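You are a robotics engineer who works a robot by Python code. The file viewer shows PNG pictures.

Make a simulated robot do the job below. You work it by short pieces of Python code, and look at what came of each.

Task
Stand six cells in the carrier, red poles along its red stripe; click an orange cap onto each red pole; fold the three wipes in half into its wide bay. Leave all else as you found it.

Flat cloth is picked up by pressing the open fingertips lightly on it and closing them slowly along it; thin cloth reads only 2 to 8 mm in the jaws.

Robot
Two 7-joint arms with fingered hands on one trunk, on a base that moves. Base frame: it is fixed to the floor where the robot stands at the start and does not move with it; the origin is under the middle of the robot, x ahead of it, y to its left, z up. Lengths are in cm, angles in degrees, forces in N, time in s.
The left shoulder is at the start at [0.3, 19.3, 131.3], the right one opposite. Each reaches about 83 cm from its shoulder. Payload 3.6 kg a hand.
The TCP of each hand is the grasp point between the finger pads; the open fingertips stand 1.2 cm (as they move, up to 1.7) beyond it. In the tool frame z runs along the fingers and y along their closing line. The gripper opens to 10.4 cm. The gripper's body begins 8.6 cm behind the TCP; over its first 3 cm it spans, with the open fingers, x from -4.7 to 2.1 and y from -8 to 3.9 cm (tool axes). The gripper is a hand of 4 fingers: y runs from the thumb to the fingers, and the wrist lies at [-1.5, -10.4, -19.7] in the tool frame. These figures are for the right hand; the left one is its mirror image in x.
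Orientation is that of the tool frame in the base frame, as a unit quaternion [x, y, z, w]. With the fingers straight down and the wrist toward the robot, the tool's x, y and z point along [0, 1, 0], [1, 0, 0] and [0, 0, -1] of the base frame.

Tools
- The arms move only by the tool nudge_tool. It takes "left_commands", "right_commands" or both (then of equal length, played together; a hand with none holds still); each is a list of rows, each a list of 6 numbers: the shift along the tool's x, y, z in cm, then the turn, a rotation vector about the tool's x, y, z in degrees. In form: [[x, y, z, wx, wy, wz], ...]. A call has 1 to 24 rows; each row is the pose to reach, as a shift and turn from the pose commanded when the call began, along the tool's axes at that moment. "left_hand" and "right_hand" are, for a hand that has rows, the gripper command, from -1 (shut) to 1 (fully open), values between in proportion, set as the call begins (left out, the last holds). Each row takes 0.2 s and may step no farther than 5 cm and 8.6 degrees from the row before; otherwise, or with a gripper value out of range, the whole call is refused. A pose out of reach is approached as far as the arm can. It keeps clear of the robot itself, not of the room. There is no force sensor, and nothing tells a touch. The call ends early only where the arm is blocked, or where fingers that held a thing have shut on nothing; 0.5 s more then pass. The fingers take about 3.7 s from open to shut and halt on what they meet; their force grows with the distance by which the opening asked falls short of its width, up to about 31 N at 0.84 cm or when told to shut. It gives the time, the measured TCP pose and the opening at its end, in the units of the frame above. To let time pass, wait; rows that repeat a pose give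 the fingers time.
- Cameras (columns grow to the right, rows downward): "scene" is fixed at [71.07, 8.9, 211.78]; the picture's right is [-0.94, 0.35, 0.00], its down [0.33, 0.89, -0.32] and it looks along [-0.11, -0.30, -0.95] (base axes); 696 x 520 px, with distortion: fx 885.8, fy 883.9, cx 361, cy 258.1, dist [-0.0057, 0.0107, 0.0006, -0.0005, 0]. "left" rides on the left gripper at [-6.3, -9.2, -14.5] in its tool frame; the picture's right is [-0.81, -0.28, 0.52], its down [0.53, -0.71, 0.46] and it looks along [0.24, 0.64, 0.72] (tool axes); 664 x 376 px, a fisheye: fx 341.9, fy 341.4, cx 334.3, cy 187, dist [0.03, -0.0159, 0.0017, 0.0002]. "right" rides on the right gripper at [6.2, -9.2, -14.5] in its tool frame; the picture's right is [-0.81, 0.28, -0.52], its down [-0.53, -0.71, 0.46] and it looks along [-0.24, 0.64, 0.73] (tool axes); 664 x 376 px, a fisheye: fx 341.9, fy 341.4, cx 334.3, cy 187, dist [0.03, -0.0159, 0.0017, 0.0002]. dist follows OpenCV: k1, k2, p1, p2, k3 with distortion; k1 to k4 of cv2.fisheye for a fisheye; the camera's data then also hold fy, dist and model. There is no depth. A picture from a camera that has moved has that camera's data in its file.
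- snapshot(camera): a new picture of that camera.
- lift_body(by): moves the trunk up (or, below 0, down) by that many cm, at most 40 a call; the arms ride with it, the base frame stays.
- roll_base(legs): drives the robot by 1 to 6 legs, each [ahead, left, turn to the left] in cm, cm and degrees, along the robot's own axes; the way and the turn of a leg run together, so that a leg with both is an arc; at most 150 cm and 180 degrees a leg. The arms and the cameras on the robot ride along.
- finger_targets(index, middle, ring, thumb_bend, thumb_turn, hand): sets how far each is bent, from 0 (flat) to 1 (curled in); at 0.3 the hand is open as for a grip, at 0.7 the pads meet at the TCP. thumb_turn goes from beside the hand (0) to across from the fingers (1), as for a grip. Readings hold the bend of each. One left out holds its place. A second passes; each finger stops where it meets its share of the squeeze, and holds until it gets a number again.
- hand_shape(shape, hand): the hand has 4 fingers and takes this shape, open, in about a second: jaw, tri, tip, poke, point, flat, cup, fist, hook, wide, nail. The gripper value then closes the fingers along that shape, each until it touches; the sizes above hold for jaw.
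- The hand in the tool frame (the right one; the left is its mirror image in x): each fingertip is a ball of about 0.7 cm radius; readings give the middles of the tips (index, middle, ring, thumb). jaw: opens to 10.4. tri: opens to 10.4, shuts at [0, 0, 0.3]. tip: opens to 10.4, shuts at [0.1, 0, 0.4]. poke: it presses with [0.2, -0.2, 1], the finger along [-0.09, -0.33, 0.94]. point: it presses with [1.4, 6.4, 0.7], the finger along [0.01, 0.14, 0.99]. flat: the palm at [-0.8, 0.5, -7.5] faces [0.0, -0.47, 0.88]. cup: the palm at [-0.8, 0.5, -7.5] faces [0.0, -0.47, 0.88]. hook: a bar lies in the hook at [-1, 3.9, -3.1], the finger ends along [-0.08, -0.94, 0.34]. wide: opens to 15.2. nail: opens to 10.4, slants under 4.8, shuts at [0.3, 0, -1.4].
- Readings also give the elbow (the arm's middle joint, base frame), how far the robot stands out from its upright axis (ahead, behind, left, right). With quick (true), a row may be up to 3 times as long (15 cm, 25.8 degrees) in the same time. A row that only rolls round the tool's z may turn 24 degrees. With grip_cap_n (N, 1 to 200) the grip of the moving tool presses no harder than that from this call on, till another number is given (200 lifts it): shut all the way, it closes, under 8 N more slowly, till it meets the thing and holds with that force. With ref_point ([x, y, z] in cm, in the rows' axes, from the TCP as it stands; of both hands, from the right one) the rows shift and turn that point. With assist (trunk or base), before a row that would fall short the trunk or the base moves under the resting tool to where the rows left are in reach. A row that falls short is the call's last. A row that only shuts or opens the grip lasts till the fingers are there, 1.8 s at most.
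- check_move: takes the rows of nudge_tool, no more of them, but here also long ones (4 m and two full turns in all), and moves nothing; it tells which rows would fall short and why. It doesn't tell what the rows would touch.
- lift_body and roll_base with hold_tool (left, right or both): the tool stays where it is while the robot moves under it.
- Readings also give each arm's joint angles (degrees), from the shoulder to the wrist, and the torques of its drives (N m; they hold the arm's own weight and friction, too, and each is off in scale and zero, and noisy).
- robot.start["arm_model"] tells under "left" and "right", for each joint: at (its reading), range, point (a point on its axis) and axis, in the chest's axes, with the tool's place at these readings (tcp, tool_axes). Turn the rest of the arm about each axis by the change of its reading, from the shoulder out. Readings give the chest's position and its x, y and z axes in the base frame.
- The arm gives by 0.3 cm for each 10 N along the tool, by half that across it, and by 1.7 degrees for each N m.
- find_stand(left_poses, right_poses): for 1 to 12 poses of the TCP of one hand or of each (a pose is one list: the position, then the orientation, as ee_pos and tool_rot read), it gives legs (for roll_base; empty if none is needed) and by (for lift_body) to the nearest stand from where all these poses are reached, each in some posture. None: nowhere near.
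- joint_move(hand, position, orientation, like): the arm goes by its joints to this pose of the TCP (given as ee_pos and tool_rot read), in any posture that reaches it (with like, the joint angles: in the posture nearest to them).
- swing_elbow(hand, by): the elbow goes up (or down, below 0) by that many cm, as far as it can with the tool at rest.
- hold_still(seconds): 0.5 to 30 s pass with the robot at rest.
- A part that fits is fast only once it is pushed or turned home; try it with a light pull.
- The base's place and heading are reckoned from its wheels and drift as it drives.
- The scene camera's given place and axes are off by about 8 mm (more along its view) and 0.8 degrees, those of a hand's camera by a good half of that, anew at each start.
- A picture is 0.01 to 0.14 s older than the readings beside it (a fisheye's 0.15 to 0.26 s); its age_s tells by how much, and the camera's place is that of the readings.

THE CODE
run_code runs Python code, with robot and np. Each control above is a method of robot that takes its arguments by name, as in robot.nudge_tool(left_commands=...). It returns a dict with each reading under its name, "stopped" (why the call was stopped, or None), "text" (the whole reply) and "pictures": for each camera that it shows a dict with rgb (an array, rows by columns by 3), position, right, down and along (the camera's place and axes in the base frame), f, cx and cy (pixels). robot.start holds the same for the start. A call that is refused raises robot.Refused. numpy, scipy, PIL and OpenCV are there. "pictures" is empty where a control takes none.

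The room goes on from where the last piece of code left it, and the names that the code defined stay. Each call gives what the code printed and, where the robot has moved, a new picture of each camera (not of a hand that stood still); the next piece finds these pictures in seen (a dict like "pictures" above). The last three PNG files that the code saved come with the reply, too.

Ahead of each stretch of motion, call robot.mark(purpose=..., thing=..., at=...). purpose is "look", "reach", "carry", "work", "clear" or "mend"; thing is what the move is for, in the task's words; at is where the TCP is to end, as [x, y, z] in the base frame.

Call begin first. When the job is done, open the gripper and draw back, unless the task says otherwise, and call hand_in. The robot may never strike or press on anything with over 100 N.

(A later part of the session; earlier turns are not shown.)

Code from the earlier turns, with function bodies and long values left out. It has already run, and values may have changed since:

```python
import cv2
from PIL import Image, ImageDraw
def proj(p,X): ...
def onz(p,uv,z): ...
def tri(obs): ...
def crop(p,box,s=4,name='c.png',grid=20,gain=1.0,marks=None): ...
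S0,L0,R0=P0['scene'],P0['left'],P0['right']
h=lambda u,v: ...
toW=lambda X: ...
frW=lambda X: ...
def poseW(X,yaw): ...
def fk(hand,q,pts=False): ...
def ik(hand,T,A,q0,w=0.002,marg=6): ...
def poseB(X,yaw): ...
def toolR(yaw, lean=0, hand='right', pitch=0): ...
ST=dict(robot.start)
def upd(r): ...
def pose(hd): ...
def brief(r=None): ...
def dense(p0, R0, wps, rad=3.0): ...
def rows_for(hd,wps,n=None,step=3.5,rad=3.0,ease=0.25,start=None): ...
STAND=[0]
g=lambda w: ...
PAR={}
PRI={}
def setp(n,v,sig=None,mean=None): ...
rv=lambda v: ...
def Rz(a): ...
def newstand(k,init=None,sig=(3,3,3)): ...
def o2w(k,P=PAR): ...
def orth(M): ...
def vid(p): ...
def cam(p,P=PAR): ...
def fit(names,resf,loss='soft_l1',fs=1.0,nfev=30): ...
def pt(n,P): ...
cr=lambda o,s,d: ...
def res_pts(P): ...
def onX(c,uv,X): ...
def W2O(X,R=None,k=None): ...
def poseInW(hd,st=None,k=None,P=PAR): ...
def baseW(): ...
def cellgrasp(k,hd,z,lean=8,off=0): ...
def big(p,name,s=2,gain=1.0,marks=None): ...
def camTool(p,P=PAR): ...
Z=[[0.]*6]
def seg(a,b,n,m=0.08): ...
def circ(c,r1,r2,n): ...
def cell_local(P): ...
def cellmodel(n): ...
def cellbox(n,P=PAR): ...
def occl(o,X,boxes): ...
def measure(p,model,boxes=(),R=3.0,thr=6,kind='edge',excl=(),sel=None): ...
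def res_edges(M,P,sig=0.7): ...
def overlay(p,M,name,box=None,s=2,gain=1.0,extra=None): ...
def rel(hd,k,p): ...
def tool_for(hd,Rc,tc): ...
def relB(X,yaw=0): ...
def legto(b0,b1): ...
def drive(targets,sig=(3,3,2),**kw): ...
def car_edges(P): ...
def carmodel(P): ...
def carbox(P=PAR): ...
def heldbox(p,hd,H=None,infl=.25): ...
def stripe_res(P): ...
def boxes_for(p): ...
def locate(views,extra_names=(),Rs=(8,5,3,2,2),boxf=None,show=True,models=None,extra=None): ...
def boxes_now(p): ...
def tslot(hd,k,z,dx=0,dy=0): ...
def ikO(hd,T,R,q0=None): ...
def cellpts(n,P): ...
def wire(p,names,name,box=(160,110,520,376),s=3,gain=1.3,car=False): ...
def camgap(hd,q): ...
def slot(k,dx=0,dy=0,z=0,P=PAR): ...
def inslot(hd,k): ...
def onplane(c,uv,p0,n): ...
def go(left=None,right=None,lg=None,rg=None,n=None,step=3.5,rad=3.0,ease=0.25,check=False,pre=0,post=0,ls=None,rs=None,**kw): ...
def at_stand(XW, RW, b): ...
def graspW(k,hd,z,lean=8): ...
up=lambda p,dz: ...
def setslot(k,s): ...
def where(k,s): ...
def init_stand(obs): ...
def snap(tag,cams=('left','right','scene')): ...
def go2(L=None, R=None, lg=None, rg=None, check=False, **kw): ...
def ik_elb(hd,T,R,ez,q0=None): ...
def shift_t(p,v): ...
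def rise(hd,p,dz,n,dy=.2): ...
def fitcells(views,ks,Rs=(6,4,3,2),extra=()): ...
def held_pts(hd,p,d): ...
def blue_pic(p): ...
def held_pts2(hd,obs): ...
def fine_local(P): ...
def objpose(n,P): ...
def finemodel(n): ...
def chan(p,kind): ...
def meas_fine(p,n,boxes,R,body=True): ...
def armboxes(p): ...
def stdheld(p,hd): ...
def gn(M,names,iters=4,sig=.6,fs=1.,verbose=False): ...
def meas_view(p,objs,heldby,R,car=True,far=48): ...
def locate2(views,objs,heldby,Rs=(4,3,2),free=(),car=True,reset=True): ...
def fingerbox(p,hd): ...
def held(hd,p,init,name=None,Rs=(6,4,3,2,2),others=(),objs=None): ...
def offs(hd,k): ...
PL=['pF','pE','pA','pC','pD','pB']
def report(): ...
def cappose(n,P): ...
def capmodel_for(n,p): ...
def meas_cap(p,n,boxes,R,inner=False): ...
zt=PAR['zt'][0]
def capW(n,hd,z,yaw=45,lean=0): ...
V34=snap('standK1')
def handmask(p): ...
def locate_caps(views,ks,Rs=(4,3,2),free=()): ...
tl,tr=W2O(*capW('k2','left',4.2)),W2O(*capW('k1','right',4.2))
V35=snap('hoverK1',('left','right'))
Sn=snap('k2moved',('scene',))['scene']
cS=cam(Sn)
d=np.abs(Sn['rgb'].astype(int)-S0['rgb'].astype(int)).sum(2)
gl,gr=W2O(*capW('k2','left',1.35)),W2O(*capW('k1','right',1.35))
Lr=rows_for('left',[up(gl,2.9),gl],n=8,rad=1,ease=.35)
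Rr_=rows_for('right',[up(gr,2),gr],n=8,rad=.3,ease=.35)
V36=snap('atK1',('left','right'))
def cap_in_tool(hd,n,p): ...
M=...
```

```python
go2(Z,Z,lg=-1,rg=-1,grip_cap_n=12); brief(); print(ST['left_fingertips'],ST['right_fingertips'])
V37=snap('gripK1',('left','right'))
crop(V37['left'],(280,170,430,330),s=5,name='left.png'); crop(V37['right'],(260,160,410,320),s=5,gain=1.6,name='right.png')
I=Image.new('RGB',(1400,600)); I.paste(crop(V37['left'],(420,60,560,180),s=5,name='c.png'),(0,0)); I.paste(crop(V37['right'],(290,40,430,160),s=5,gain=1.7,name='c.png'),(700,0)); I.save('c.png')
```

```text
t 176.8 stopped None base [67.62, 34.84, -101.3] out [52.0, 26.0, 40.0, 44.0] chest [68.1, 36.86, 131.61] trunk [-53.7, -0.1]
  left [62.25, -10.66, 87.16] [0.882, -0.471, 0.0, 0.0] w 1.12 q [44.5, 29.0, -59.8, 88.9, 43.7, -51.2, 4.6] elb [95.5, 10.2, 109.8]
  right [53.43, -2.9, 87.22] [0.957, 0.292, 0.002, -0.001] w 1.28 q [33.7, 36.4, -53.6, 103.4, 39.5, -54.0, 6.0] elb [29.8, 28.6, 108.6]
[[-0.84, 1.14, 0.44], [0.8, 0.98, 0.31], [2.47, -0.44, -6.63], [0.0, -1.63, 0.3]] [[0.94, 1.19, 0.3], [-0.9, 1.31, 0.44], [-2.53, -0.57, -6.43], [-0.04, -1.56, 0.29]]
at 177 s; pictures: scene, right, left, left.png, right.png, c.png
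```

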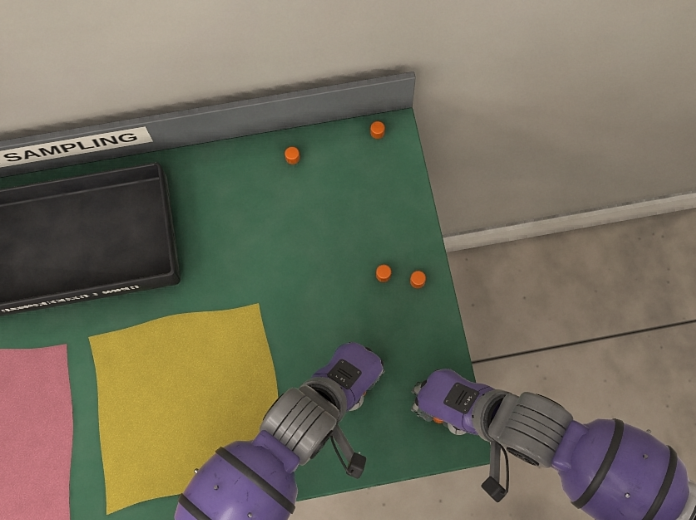

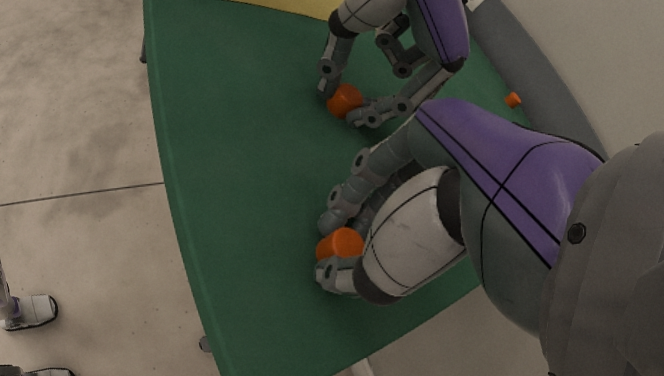

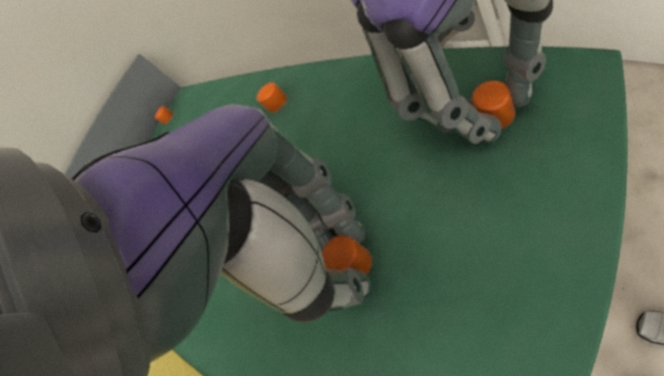

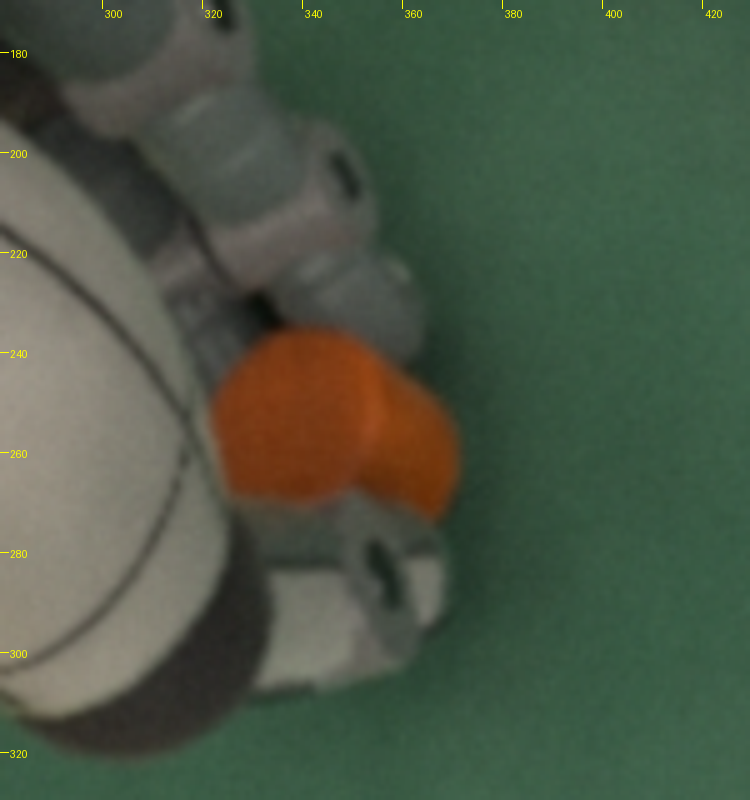

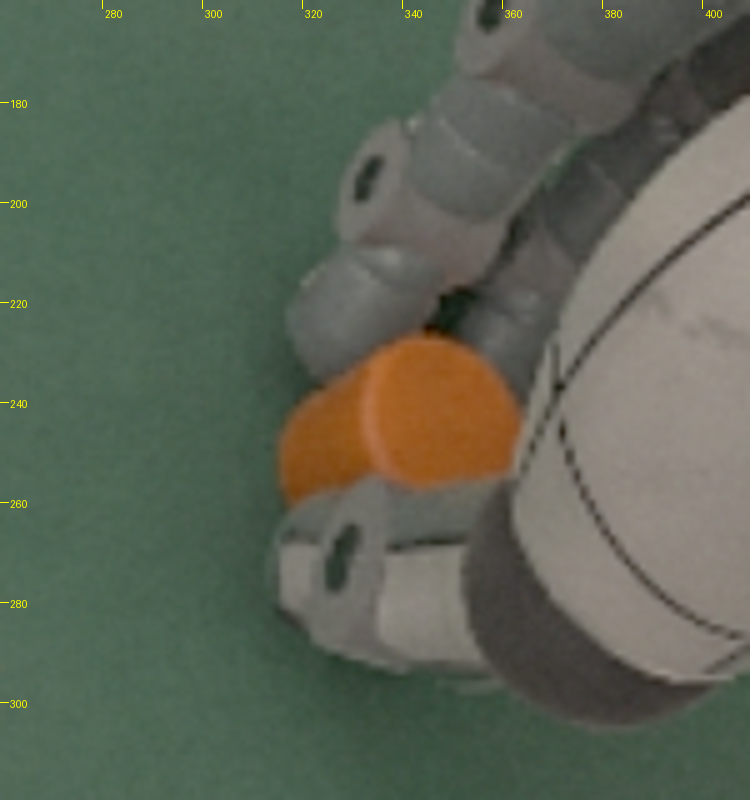

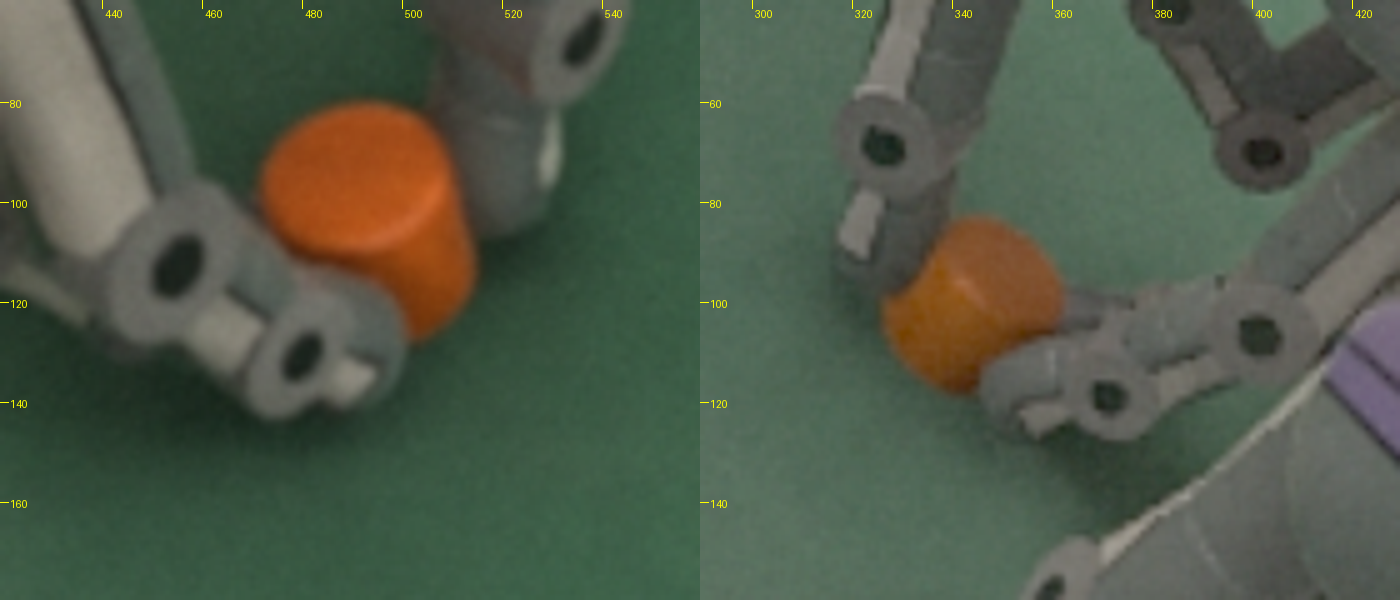

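```python
import inspect
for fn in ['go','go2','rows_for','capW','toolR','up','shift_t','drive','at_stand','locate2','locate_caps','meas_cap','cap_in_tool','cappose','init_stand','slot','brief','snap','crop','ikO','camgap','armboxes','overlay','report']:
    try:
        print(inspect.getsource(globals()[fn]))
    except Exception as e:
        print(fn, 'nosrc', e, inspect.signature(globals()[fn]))
```

```text
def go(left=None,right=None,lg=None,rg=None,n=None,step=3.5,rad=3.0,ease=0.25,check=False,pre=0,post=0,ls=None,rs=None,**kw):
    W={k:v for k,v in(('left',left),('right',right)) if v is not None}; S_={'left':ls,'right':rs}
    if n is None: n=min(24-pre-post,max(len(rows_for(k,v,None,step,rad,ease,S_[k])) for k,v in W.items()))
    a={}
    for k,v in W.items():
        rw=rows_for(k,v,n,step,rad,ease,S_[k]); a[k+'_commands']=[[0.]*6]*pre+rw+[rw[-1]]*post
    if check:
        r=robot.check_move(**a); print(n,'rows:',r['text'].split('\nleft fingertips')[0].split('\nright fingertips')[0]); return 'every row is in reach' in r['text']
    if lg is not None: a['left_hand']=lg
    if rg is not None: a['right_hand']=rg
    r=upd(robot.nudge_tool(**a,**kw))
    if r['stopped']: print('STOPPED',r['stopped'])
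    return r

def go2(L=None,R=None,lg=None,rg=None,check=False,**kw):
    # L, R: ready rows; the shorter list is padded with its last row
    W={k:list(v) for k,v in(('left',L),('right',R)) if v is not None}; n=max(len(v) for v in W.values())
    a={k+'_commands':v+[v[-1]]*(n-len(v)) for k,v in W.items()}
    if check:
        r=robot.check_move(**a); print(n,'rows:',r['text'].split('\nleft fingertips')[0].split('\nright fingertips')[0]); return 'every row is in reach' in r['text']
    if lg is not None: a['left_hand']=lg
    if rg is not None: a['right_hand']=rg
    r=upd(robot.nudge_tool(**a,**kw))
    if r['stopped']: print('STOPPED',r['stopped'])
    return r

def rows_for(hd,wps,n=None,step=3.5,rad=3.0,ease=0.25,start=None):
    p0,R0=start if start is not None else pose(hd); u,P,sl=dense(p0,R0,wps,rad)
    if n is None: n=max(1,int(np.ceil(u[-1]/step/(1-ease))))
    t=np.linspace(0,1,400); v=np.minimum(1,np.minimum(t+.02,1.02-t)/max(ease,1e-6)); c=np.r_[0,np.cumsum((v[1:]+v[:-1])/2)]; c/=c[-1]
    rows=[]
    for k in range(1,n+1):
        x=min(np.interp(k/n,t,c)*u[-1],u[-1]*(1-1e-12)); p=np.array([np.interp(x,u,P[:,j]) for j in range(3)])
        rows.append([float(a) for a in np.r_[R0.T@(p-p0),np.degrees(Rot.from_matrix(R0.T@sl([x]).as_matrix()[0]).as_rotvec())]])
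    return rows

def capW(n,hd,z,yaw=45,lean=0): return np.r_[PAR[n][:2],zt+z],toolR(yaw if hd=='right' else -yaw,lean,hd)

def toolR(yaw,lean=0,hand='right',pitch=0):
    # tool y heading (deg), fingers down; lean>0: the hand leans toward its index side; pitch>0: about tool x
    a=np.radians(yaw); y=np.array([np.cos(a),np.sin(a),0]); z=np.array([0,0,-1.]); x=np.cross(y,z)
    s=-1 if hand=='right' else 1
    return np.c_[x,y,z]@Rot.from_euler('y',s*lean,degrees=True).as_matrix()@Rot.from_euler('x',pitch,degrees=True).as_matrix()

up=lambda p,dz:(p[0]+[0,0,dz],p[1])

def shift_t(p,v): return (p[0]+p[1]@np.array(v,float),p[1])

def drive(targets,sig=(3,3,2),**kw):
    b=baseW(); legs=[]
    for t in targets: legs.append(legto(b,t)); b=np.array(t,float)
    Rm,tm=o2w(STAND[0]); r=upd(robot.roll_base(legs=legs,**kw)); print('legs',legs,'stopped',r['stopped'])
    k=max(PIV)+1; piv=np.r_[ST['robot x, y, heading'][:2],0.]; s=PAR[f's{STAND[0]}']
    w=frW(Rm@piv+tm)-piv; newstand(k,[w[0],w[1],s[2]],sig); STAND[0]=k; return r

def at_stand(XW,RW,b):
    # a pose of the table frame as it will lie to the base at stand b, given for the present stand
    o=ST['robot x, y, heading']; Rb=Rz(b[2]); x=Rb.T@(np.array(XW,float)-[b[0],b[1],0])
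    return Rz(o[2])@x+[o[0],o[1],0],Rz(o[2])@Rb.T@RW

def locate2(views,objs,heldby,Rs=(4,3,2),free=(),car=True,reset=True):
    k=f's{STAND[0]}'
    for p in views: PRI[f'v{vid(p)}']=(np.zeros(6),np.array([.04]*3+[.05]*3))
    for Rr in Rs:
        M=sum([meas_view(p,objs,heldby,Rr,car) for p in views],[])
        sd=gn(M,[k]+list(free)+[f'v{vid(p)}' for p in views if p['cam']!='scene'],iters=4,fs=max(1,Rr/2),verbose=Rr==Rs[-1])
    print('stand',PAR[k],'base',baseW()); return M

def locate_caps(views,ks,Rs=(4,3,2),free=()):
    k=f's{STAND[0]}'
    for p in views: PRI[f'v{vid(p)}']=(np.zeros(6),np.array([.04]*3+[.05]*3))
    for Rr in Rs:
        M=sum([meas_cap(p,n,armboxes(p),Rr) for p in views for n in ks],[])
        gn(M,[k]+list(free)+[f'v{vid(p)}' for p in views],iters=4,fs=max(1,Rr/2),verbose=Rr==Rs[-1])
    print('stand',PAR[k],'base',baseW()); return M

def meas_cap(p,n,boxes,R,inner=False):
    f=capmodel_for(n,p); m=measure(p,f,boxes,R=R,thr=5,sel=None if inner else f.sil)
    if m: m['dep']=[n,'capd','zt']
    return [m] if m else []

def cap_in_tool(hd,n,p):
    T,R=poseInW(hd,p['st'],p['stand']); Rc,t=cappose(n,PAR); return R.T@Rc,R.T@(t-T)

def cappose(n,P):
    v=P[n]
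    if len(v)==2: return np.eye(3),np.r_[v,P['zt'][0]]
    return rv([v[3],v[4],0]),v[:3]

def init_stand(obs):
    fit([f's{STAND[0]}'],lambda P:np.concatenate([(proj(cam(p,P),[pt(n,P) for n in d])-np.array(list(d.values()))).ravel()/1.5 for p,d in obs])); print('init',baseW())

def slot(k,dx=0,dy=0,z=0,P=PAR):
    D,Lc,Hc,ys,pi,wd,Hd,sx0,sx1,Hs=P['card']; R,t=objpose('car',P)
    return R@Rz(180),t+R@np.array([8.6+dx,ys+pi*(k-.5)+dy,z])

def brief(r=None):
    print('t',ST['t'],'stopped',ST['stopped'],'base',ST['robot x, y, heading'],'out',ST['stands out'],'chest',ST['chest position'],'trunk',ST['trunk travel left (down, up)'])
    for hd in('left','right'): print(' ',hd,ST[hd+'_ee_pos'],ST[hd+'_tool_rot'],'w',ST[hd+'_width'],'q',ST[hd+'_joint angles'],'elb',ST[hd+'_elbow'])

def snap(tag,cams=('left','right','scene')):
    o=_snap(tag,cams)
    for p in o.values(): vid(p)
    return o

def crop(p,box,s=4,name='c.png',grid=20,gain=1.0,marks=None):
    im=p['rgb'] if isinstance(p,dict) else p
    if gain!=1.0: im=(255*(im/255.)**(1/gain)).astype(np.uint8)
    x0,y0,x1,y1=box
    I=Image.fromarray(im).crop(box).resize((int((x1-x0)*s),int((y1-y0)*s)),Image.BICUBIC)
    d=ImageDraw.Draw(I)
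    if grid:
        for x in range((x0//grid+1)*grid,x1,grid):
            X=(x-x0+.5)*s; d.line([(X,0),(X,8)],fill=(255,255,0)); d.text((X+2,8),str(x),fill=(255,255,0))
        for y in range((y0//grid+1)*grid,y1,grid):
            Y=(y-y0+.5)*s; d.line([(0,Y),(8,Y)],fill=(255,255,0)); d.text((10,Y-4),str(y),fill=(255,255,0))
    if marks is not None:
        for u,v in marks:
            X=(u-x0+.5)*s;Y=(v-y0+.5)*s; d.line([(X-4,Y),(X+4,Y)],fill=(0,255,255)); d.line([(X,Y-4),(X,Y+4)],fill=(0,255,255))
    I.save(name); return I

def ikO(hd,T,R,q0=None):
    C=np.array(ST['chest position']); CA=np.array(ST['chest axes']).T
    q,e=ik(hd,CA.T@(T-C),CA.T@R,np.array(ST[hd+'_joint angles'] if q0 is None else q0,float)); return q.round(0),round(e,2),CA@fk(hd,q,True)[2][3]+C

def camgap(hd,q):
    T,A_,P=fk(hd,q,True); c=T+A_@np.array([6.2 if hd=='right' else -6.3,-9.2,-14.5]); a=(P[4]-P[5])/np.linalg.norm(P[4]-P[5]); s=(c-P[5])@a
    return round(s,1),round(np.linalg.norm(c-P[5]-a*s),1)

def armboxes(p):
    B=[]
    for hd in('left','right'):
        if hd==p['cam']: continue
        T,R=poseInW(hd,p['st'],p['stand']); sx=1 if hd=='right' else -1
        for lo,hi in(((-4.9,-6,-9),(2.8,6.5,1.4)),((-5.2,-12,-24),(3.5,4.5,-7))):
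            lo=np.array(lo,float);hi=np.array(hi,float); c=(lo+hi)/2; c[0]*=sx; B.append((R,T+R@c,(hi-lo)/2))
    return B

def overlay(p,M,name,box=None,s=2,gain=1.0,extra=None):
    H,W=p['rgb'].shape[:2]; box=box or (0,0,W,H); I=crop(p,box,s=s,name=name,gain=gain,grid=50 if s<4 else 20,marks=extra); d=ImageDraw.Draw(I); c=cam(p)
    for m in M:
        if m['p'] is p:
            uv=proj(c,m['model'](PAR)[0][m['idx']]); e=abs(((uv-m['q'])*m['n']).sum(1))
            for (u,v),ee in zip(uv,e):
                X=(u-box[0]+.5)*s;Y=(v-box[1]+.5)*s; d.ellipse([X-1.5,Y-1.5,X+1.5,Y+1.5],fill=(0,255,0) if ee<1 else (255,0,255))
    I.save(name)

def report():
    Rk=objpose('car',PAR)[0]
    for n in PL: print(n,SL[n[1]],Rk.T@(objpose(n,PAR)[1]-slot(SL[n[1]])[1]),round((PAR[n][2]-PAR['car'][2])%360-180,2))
at 177 s; pictures: none, as the robot has not moved
```

```python
brief(); print(baseW()); report()
print({k:np.round(v,2) for k,v in PAR.items() if k in ('car','card','capd','celld','cell','zt','k1','k2','k3','k4','k5','k6')})
print([k for k in PAR if not k.startswith('v')])
crop(V37['left'],(0,0,664,376),1.6,'a.png'); crop(V37['right'],(0,0,664,376),1.6,'b.png'); crop(V37['scene'],(0,0,696,520),1.5,'c.png')
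```

```text
t 176.8 stopped None base [67.62, 34.84, -101.3] out [52.0, 26.0, 40.0, 44.0] chest [68.1, 36.86, 131.61] trunk [-53.7, -0.1]
  left [62.25, -10.66, 87.16] [0.882, -0.471, 0.0, 0.0] w 1.12 q [44.5, 29.0, -59.8, 88.9, 43.7, -51.2, 4.6] elb [95.5, 10.2, 109.8]
  right [53.43, -2.9, 87.22] [0.957, 0.292, 0.002, -0.001] w 1.28 q [33.7, 36.4, -53.6, 103.4, 39.5, -54.0, 6.0] elb [29.8, 28.6, 108.6]
[-33.42  12.75  -0.16]
pF 1 [-0.01 -0.07  0.68] 0.14
pE 2 [0.04 0.05 0.68] -0.27
pA 3 [0.02 0.04 0.68] 0.3
pC 4 [ 0.   -0.01  0.68] -0.0
pD 5 [-0.    0.05  0.68] -0.16
pB 6 [0.05 0.14 0.68] -0.68
{'k1': array([6.34, 6.09]), 'k2': array([12.11, 16.34]), 'k3': array([26.17,  4.66]), 'k4': array([28.09,  9.39]), 'k5': array([49.46, 19.24]), 'k6': array([51.09,  5.53]), 'zt': array([85.76]), 'cell': array([14.66,  2.64,  8.97]), 'celld': array([3.41, 1.1 , 0.7 , 0.64]), 'car': array([32.85, 39.82, -0.79]), 'card': array([17.55, 58.48,  5.12, 30.49,  4.55,  0.99,  4.76, -0.39,  0.81,  4.68]), 'capd': array([1.09, 1.58])}
['m_left', 'm_right', 'm_scene', 's0', 's1', 'cA', 'cB', 'cC', 'cD', 'cE', 'cF', 'k1', 'k2', 'k3', 'k4', 'k5', 'k6', 'zt', 'cell', 'pole', 'caph', 'y1', 'y2', 'y4', 'celld', 'h_left', 'h_right', 's2', 'y3', 'yp1', 'yp2', 'yw1', 'car', 'card', 's3', 's4', 's5', 's6', 's7', 's8', 's9', 'fine', 'fl', 'tA', 'tB', 'tC', 'tD', 'tE', 'tF', 'pF', 'pF1', 'pF2', 'pE', 'pE1', 'pE2', 'pC', 'pC1', 'pC2', 'pD', 'pD1', 'pD2', 'pB', 'pB1', 'pB2', 'pA', 'capd', 's10']
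Traceback (most recent call last):
  File "code86", line 5, in <module>
    crop(V37['left'],(0,0,664,376),1.6,'a.png'); crop(V37['right'],(0,0,664,376),1.6,'b.png'); crop(V37['scene'],(0,0,696,520),1.5,'c.png')
                                                                                                    ~~~^^^^^^^^^
KeyError: 'scene'
at 177 s; pictures: a.png, b.png
```

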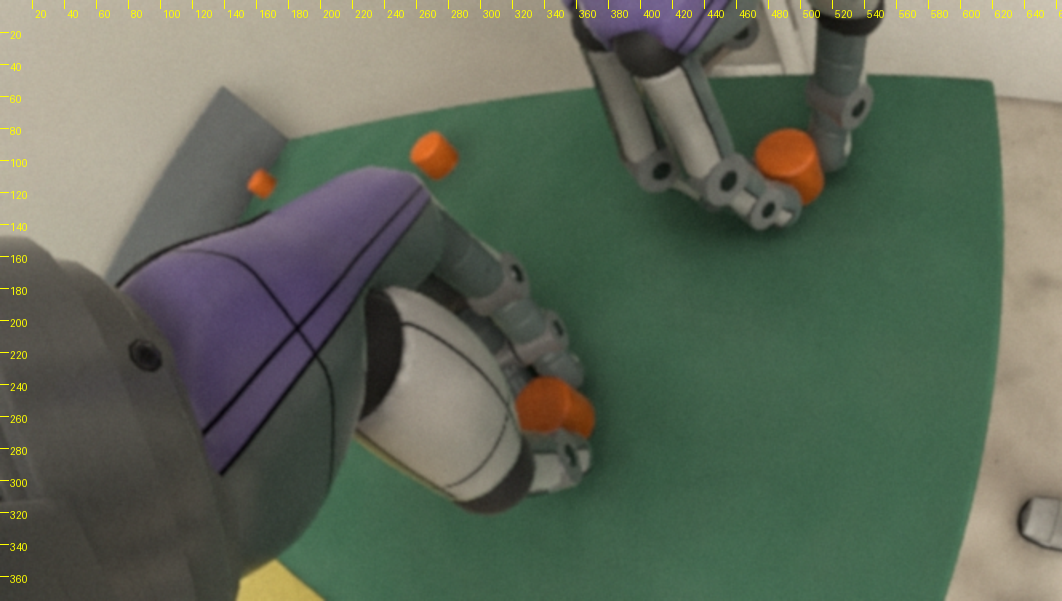

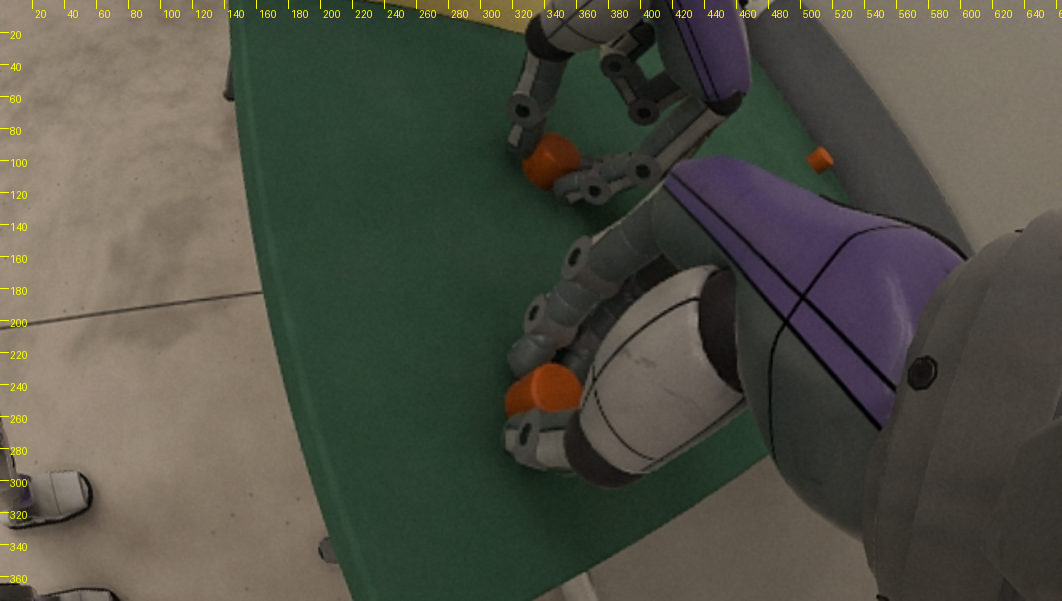

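```python
def poleW(k,P=PAR):
    R,t=objpose(PL[k-1],P); return t+R@np.array([5.3,0,0])
print(PAR['pole'],PAR['caph'],PAR['cell'],PAR['celld'])
for k in range(1,7): print(k,poleW(k))
bK=(-16,79.3,0)
TR=at_stand(np.r_[poleW(1)[:2],101.5],toolR(45,0,'right'),bK); TL=at_stand(np.r_[poleW(4)[:2],101.5],toolR(-45,0,'left'),bK)
pl,pr=pose('left'),pose('right')
print(TL[0],TR[0])
go(left=[up(pl,5),TL],right=[up(pr,5),TR],check=True)
for hd,T in(('left',TL),('right',TR)):
    q=ikO(hd,*T); print(hd,q,camgap(hd,q[0]))
```

```text
[5.29 1.09] [1.6] [14.66  2.64  8.97] [3.41 1.1  0.7  0.64]
1 [36.59 72.46 86.44]
2 [36.7  77.17 86.44]
3 [36.74 81.66 86.44]
4 [36.78 86.2  86.44]
5 [36.84 90.83 86.44]
6 [36.96 95.52 86.44]
[ 64.04 -18.27 101.5 ] [ 50.61 -15.39 101.5 ]
8 rows: every row is in reach
left (array([ 61.,  30., -53.,  86.,  59., -66.,  -2.]), np.float64(0.0), array([ 95.12,   4.96, 116.36])) (np.float64(0.2), np.float64(9.5))
right (array([ 58.,  28., -48.,  87.,  56., -69.,  -4.]), np.float64(0.0), array([ 31.76,  18.16, 115.01])) (np.float64(0.7), np.float64(9.4))
at 177 s; pictures: scene
```

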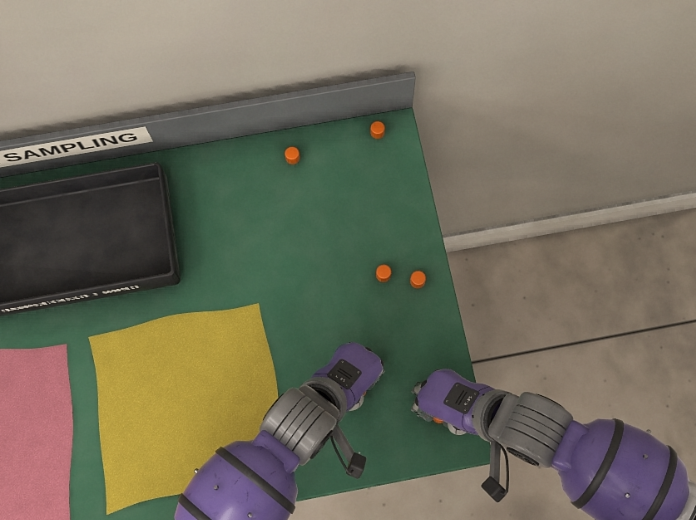

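```python
robot.mark(purpose='carry',thing='orange caps',at=[float(x) for x in W2O(np.r_[poleW(1)[:2],97.2],np.eye(3))[0]])
r=go(left=[up(pl,5),TL],right=[up(pr,5),TR],n=9); brief()
V38=snap('liftK1',('left','right'))
crop(V38['left'],(250,40,570,340),3,'a.png'); crop(V38['right'],(200,40,520,340),3,'b.png',gain=1.3)
```

```text
t 179.7 stopped None base [67.62, 34.84, -101.3] out [59.0, 26.0, 41.0, 40.0] chest [68.09, 36.85, 131.61] trunk [-53.7, -0.1]
  left [64.0, -18.27, 101.42] [0.882, -0.471, 0.0, 0.0] w 1.08 q [61.3, 30.3, -54.3, 86.4, 59.6, -65.1, -1.9] elb [95.3, 4.9, 116.6]
  right [50.58, -15.36, 101.32] [0.958, 0.288, -0.004, 0.0] w 1.2 q [57.7, 28.0, -48.5, 87.1, 55.8, -68.7, -3.8] elb [31.7, 18.2, 115.0]
at 180 s; pictures: scene, right, left, a.png, b.png
```

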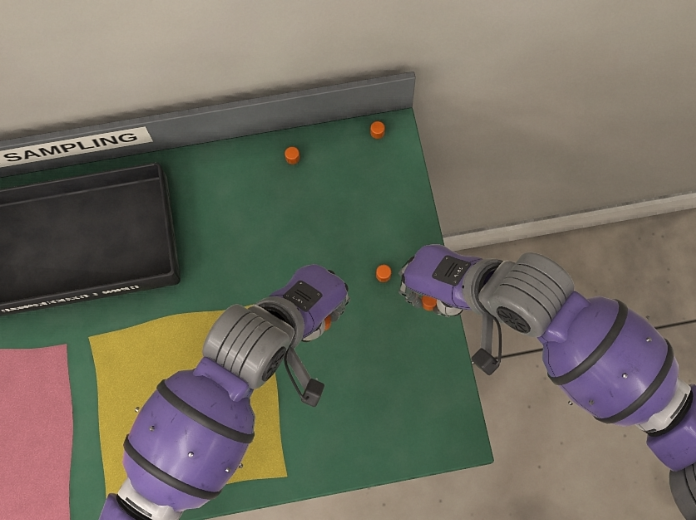

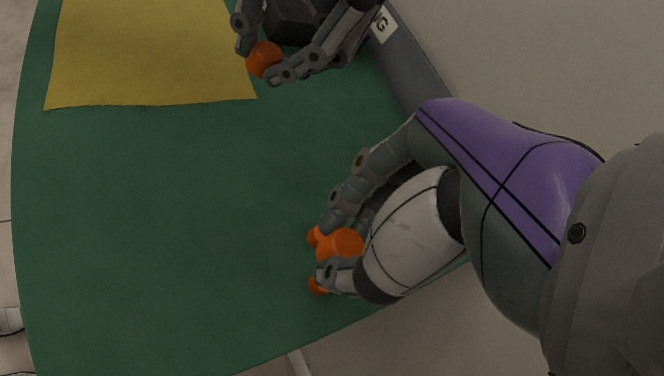

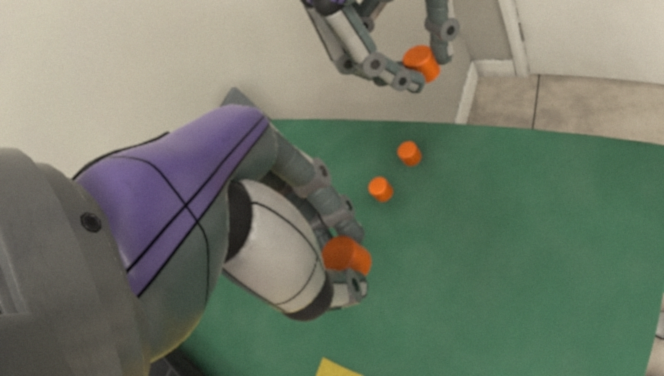

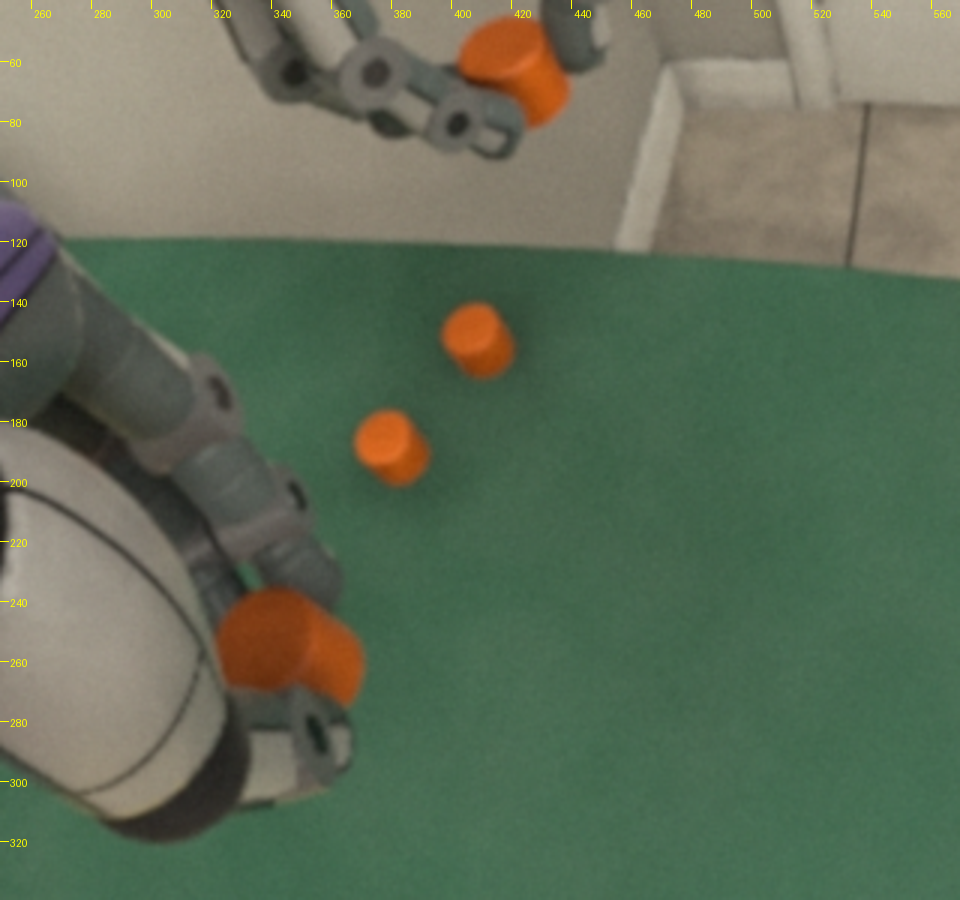

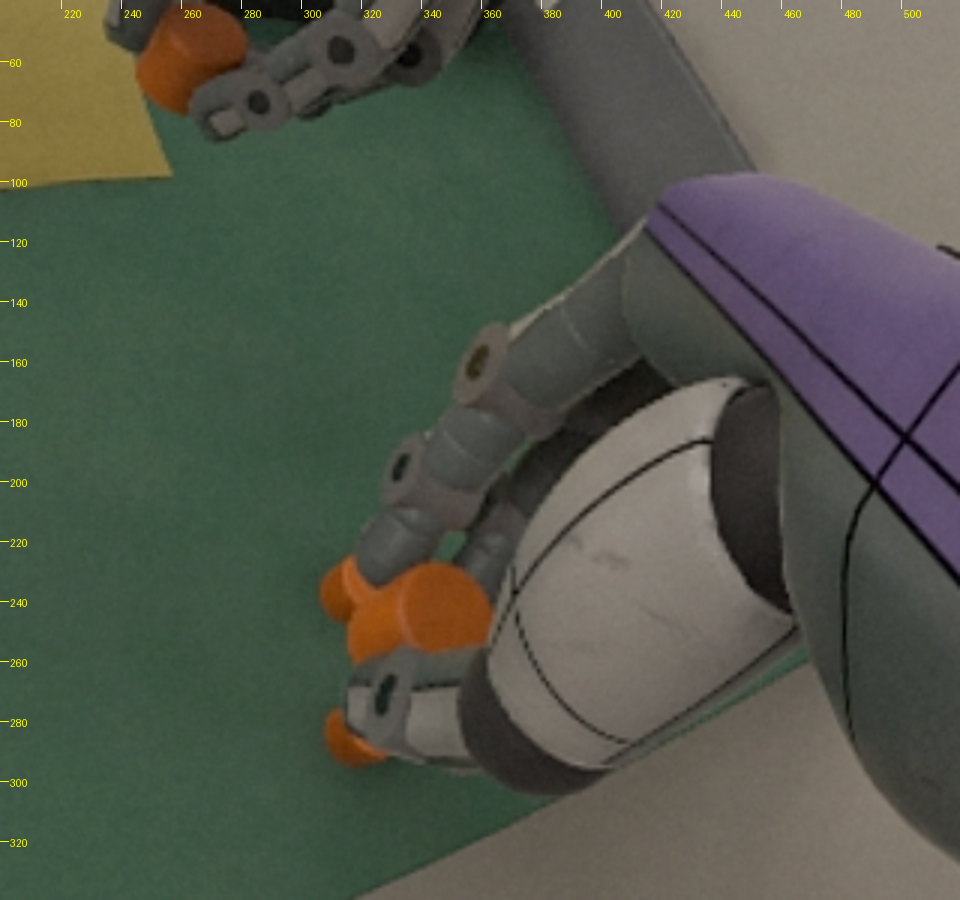

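```python
r=drive([bK]); brief()
V39=snap('atK1',('left','right'))
crop(V39['left'],(0,0,664,376),1.6,'a.png'); crop(V39['right'],(0,0,664,376),1.6,'b.png',gain=1.3)
print(baseW())
```

```text
legs [[17.32, 66.57, 0.16]] stopped None
t 186.1 stopped None base [130.13, 4.8, -101.8] out [59.0, 26.0, 41.0, 40.0] chest [130.86, 6.32, 131.61] trunk [-53.7, -0.1]
  left [126.57, -48.78, 101.37] [0.881, -0.473, 0.0, 0.0] w 1.08 q [61.3, 30.3, -54.3, 86.4, 59.6, -65.1, -1.9] elb [157.9, -25.7, 116.6]
  right [113.15, -45.82, 101.33] [0.958, 0.287, -0.004, 0.0] w 1.24 q [57.7, 28.0, -48.5, 87.1, 55.8, -68.7, -3.8] elb [94.3, -12.2, 115.0]
[-16.02  79.89  -0.66]
at 186 s; pictures: scene, right, left, a.png, b.png
```

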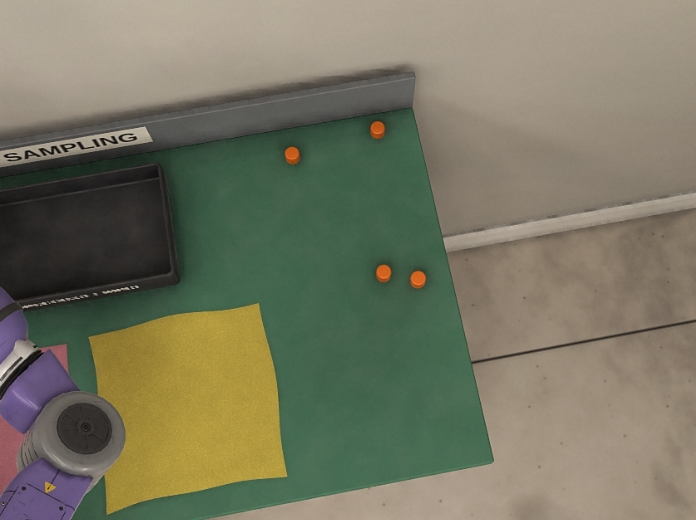

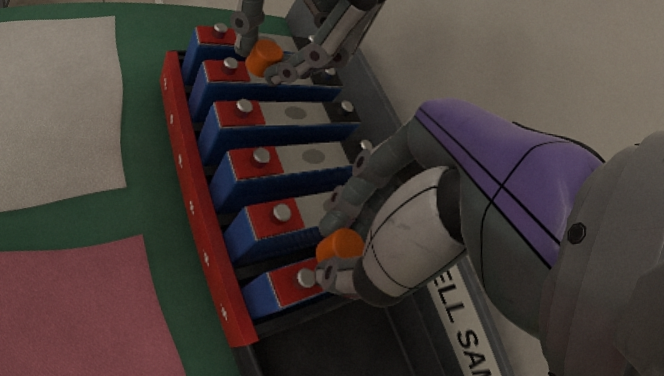

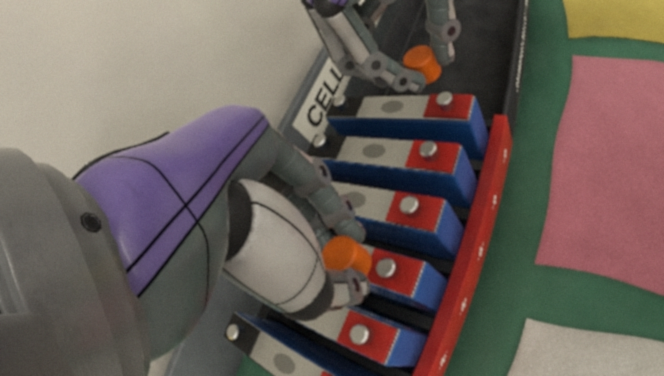

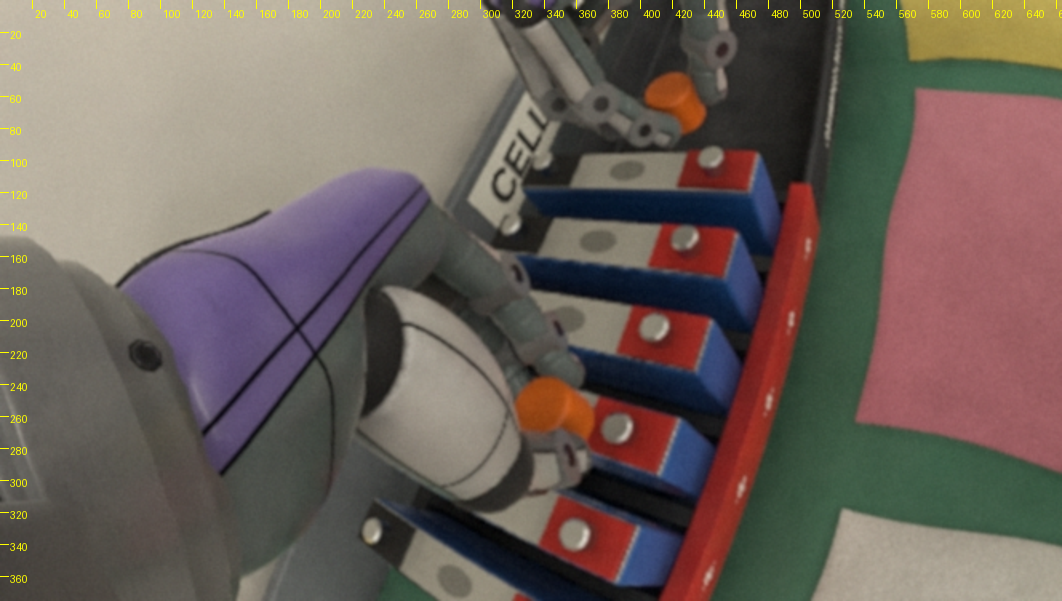

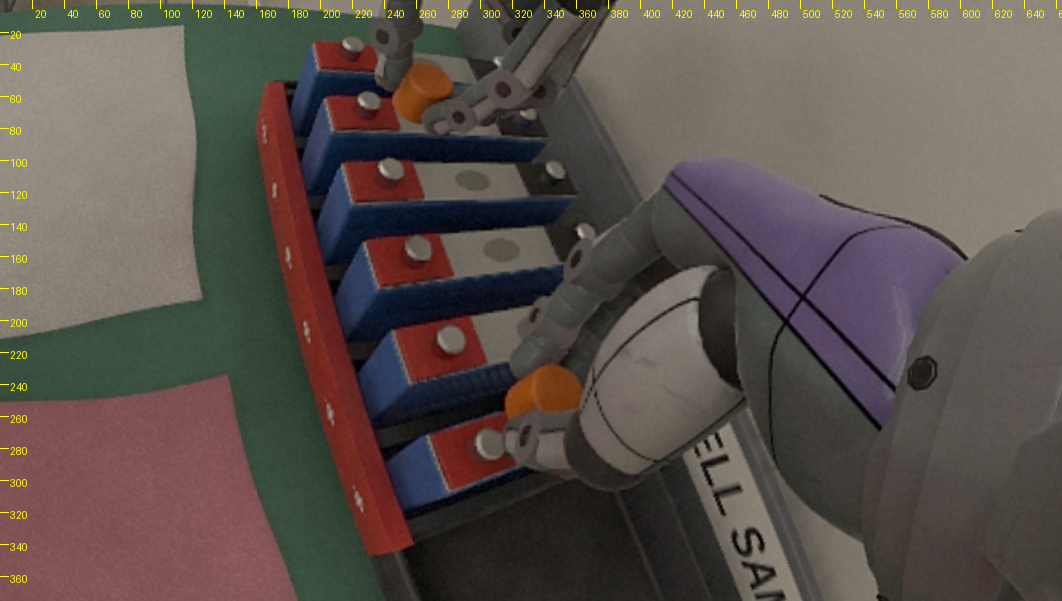

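```python
def poletop(k,P=PAR,h=10.15): return poleW(k,P)+[0,0,h]
obs=[(V39['left'],{1:(444,97.5),2:(428,148.5),3:(409,204.5),4:(386,267),5:(359,334.5)}),(V39['right'],{6:(220,28),5:(230,63),4:(244,106),3:(261,155),2:(282,212),1:(306,277)})]
sk=f's{STAND[0]}'
fit([sk],lambda P:np.concatenate([(proj(cam(p,P),[poletop(k,P) for k in d])-np.array(list(d.values()))).ravel()/1.5 for p,d in obs])); print(baseW())
M=locate2([V39['left'],V39['right']],PL,[],Rs=(4,3,2),free=())
overlay(V39['left'],M,'a.png',(230,40,560,376),3); overlay(V39['right'],M,'b.png',(130,0,430,376),3,gain=1.3)
for hd in('left','right'): print(hd,poseInW(hd)[0])
```

```text
[-16.05  80.29  -0.9 ]
n 677 median px 0.397
stand [1.14 1.4  1.52] base [-16.13  80.22  -0.83]
left [ 37.15  86.92 101.37]
right [ 36.79  73.18 101.33]
at 186 s; pictures: a.png, b.png
```

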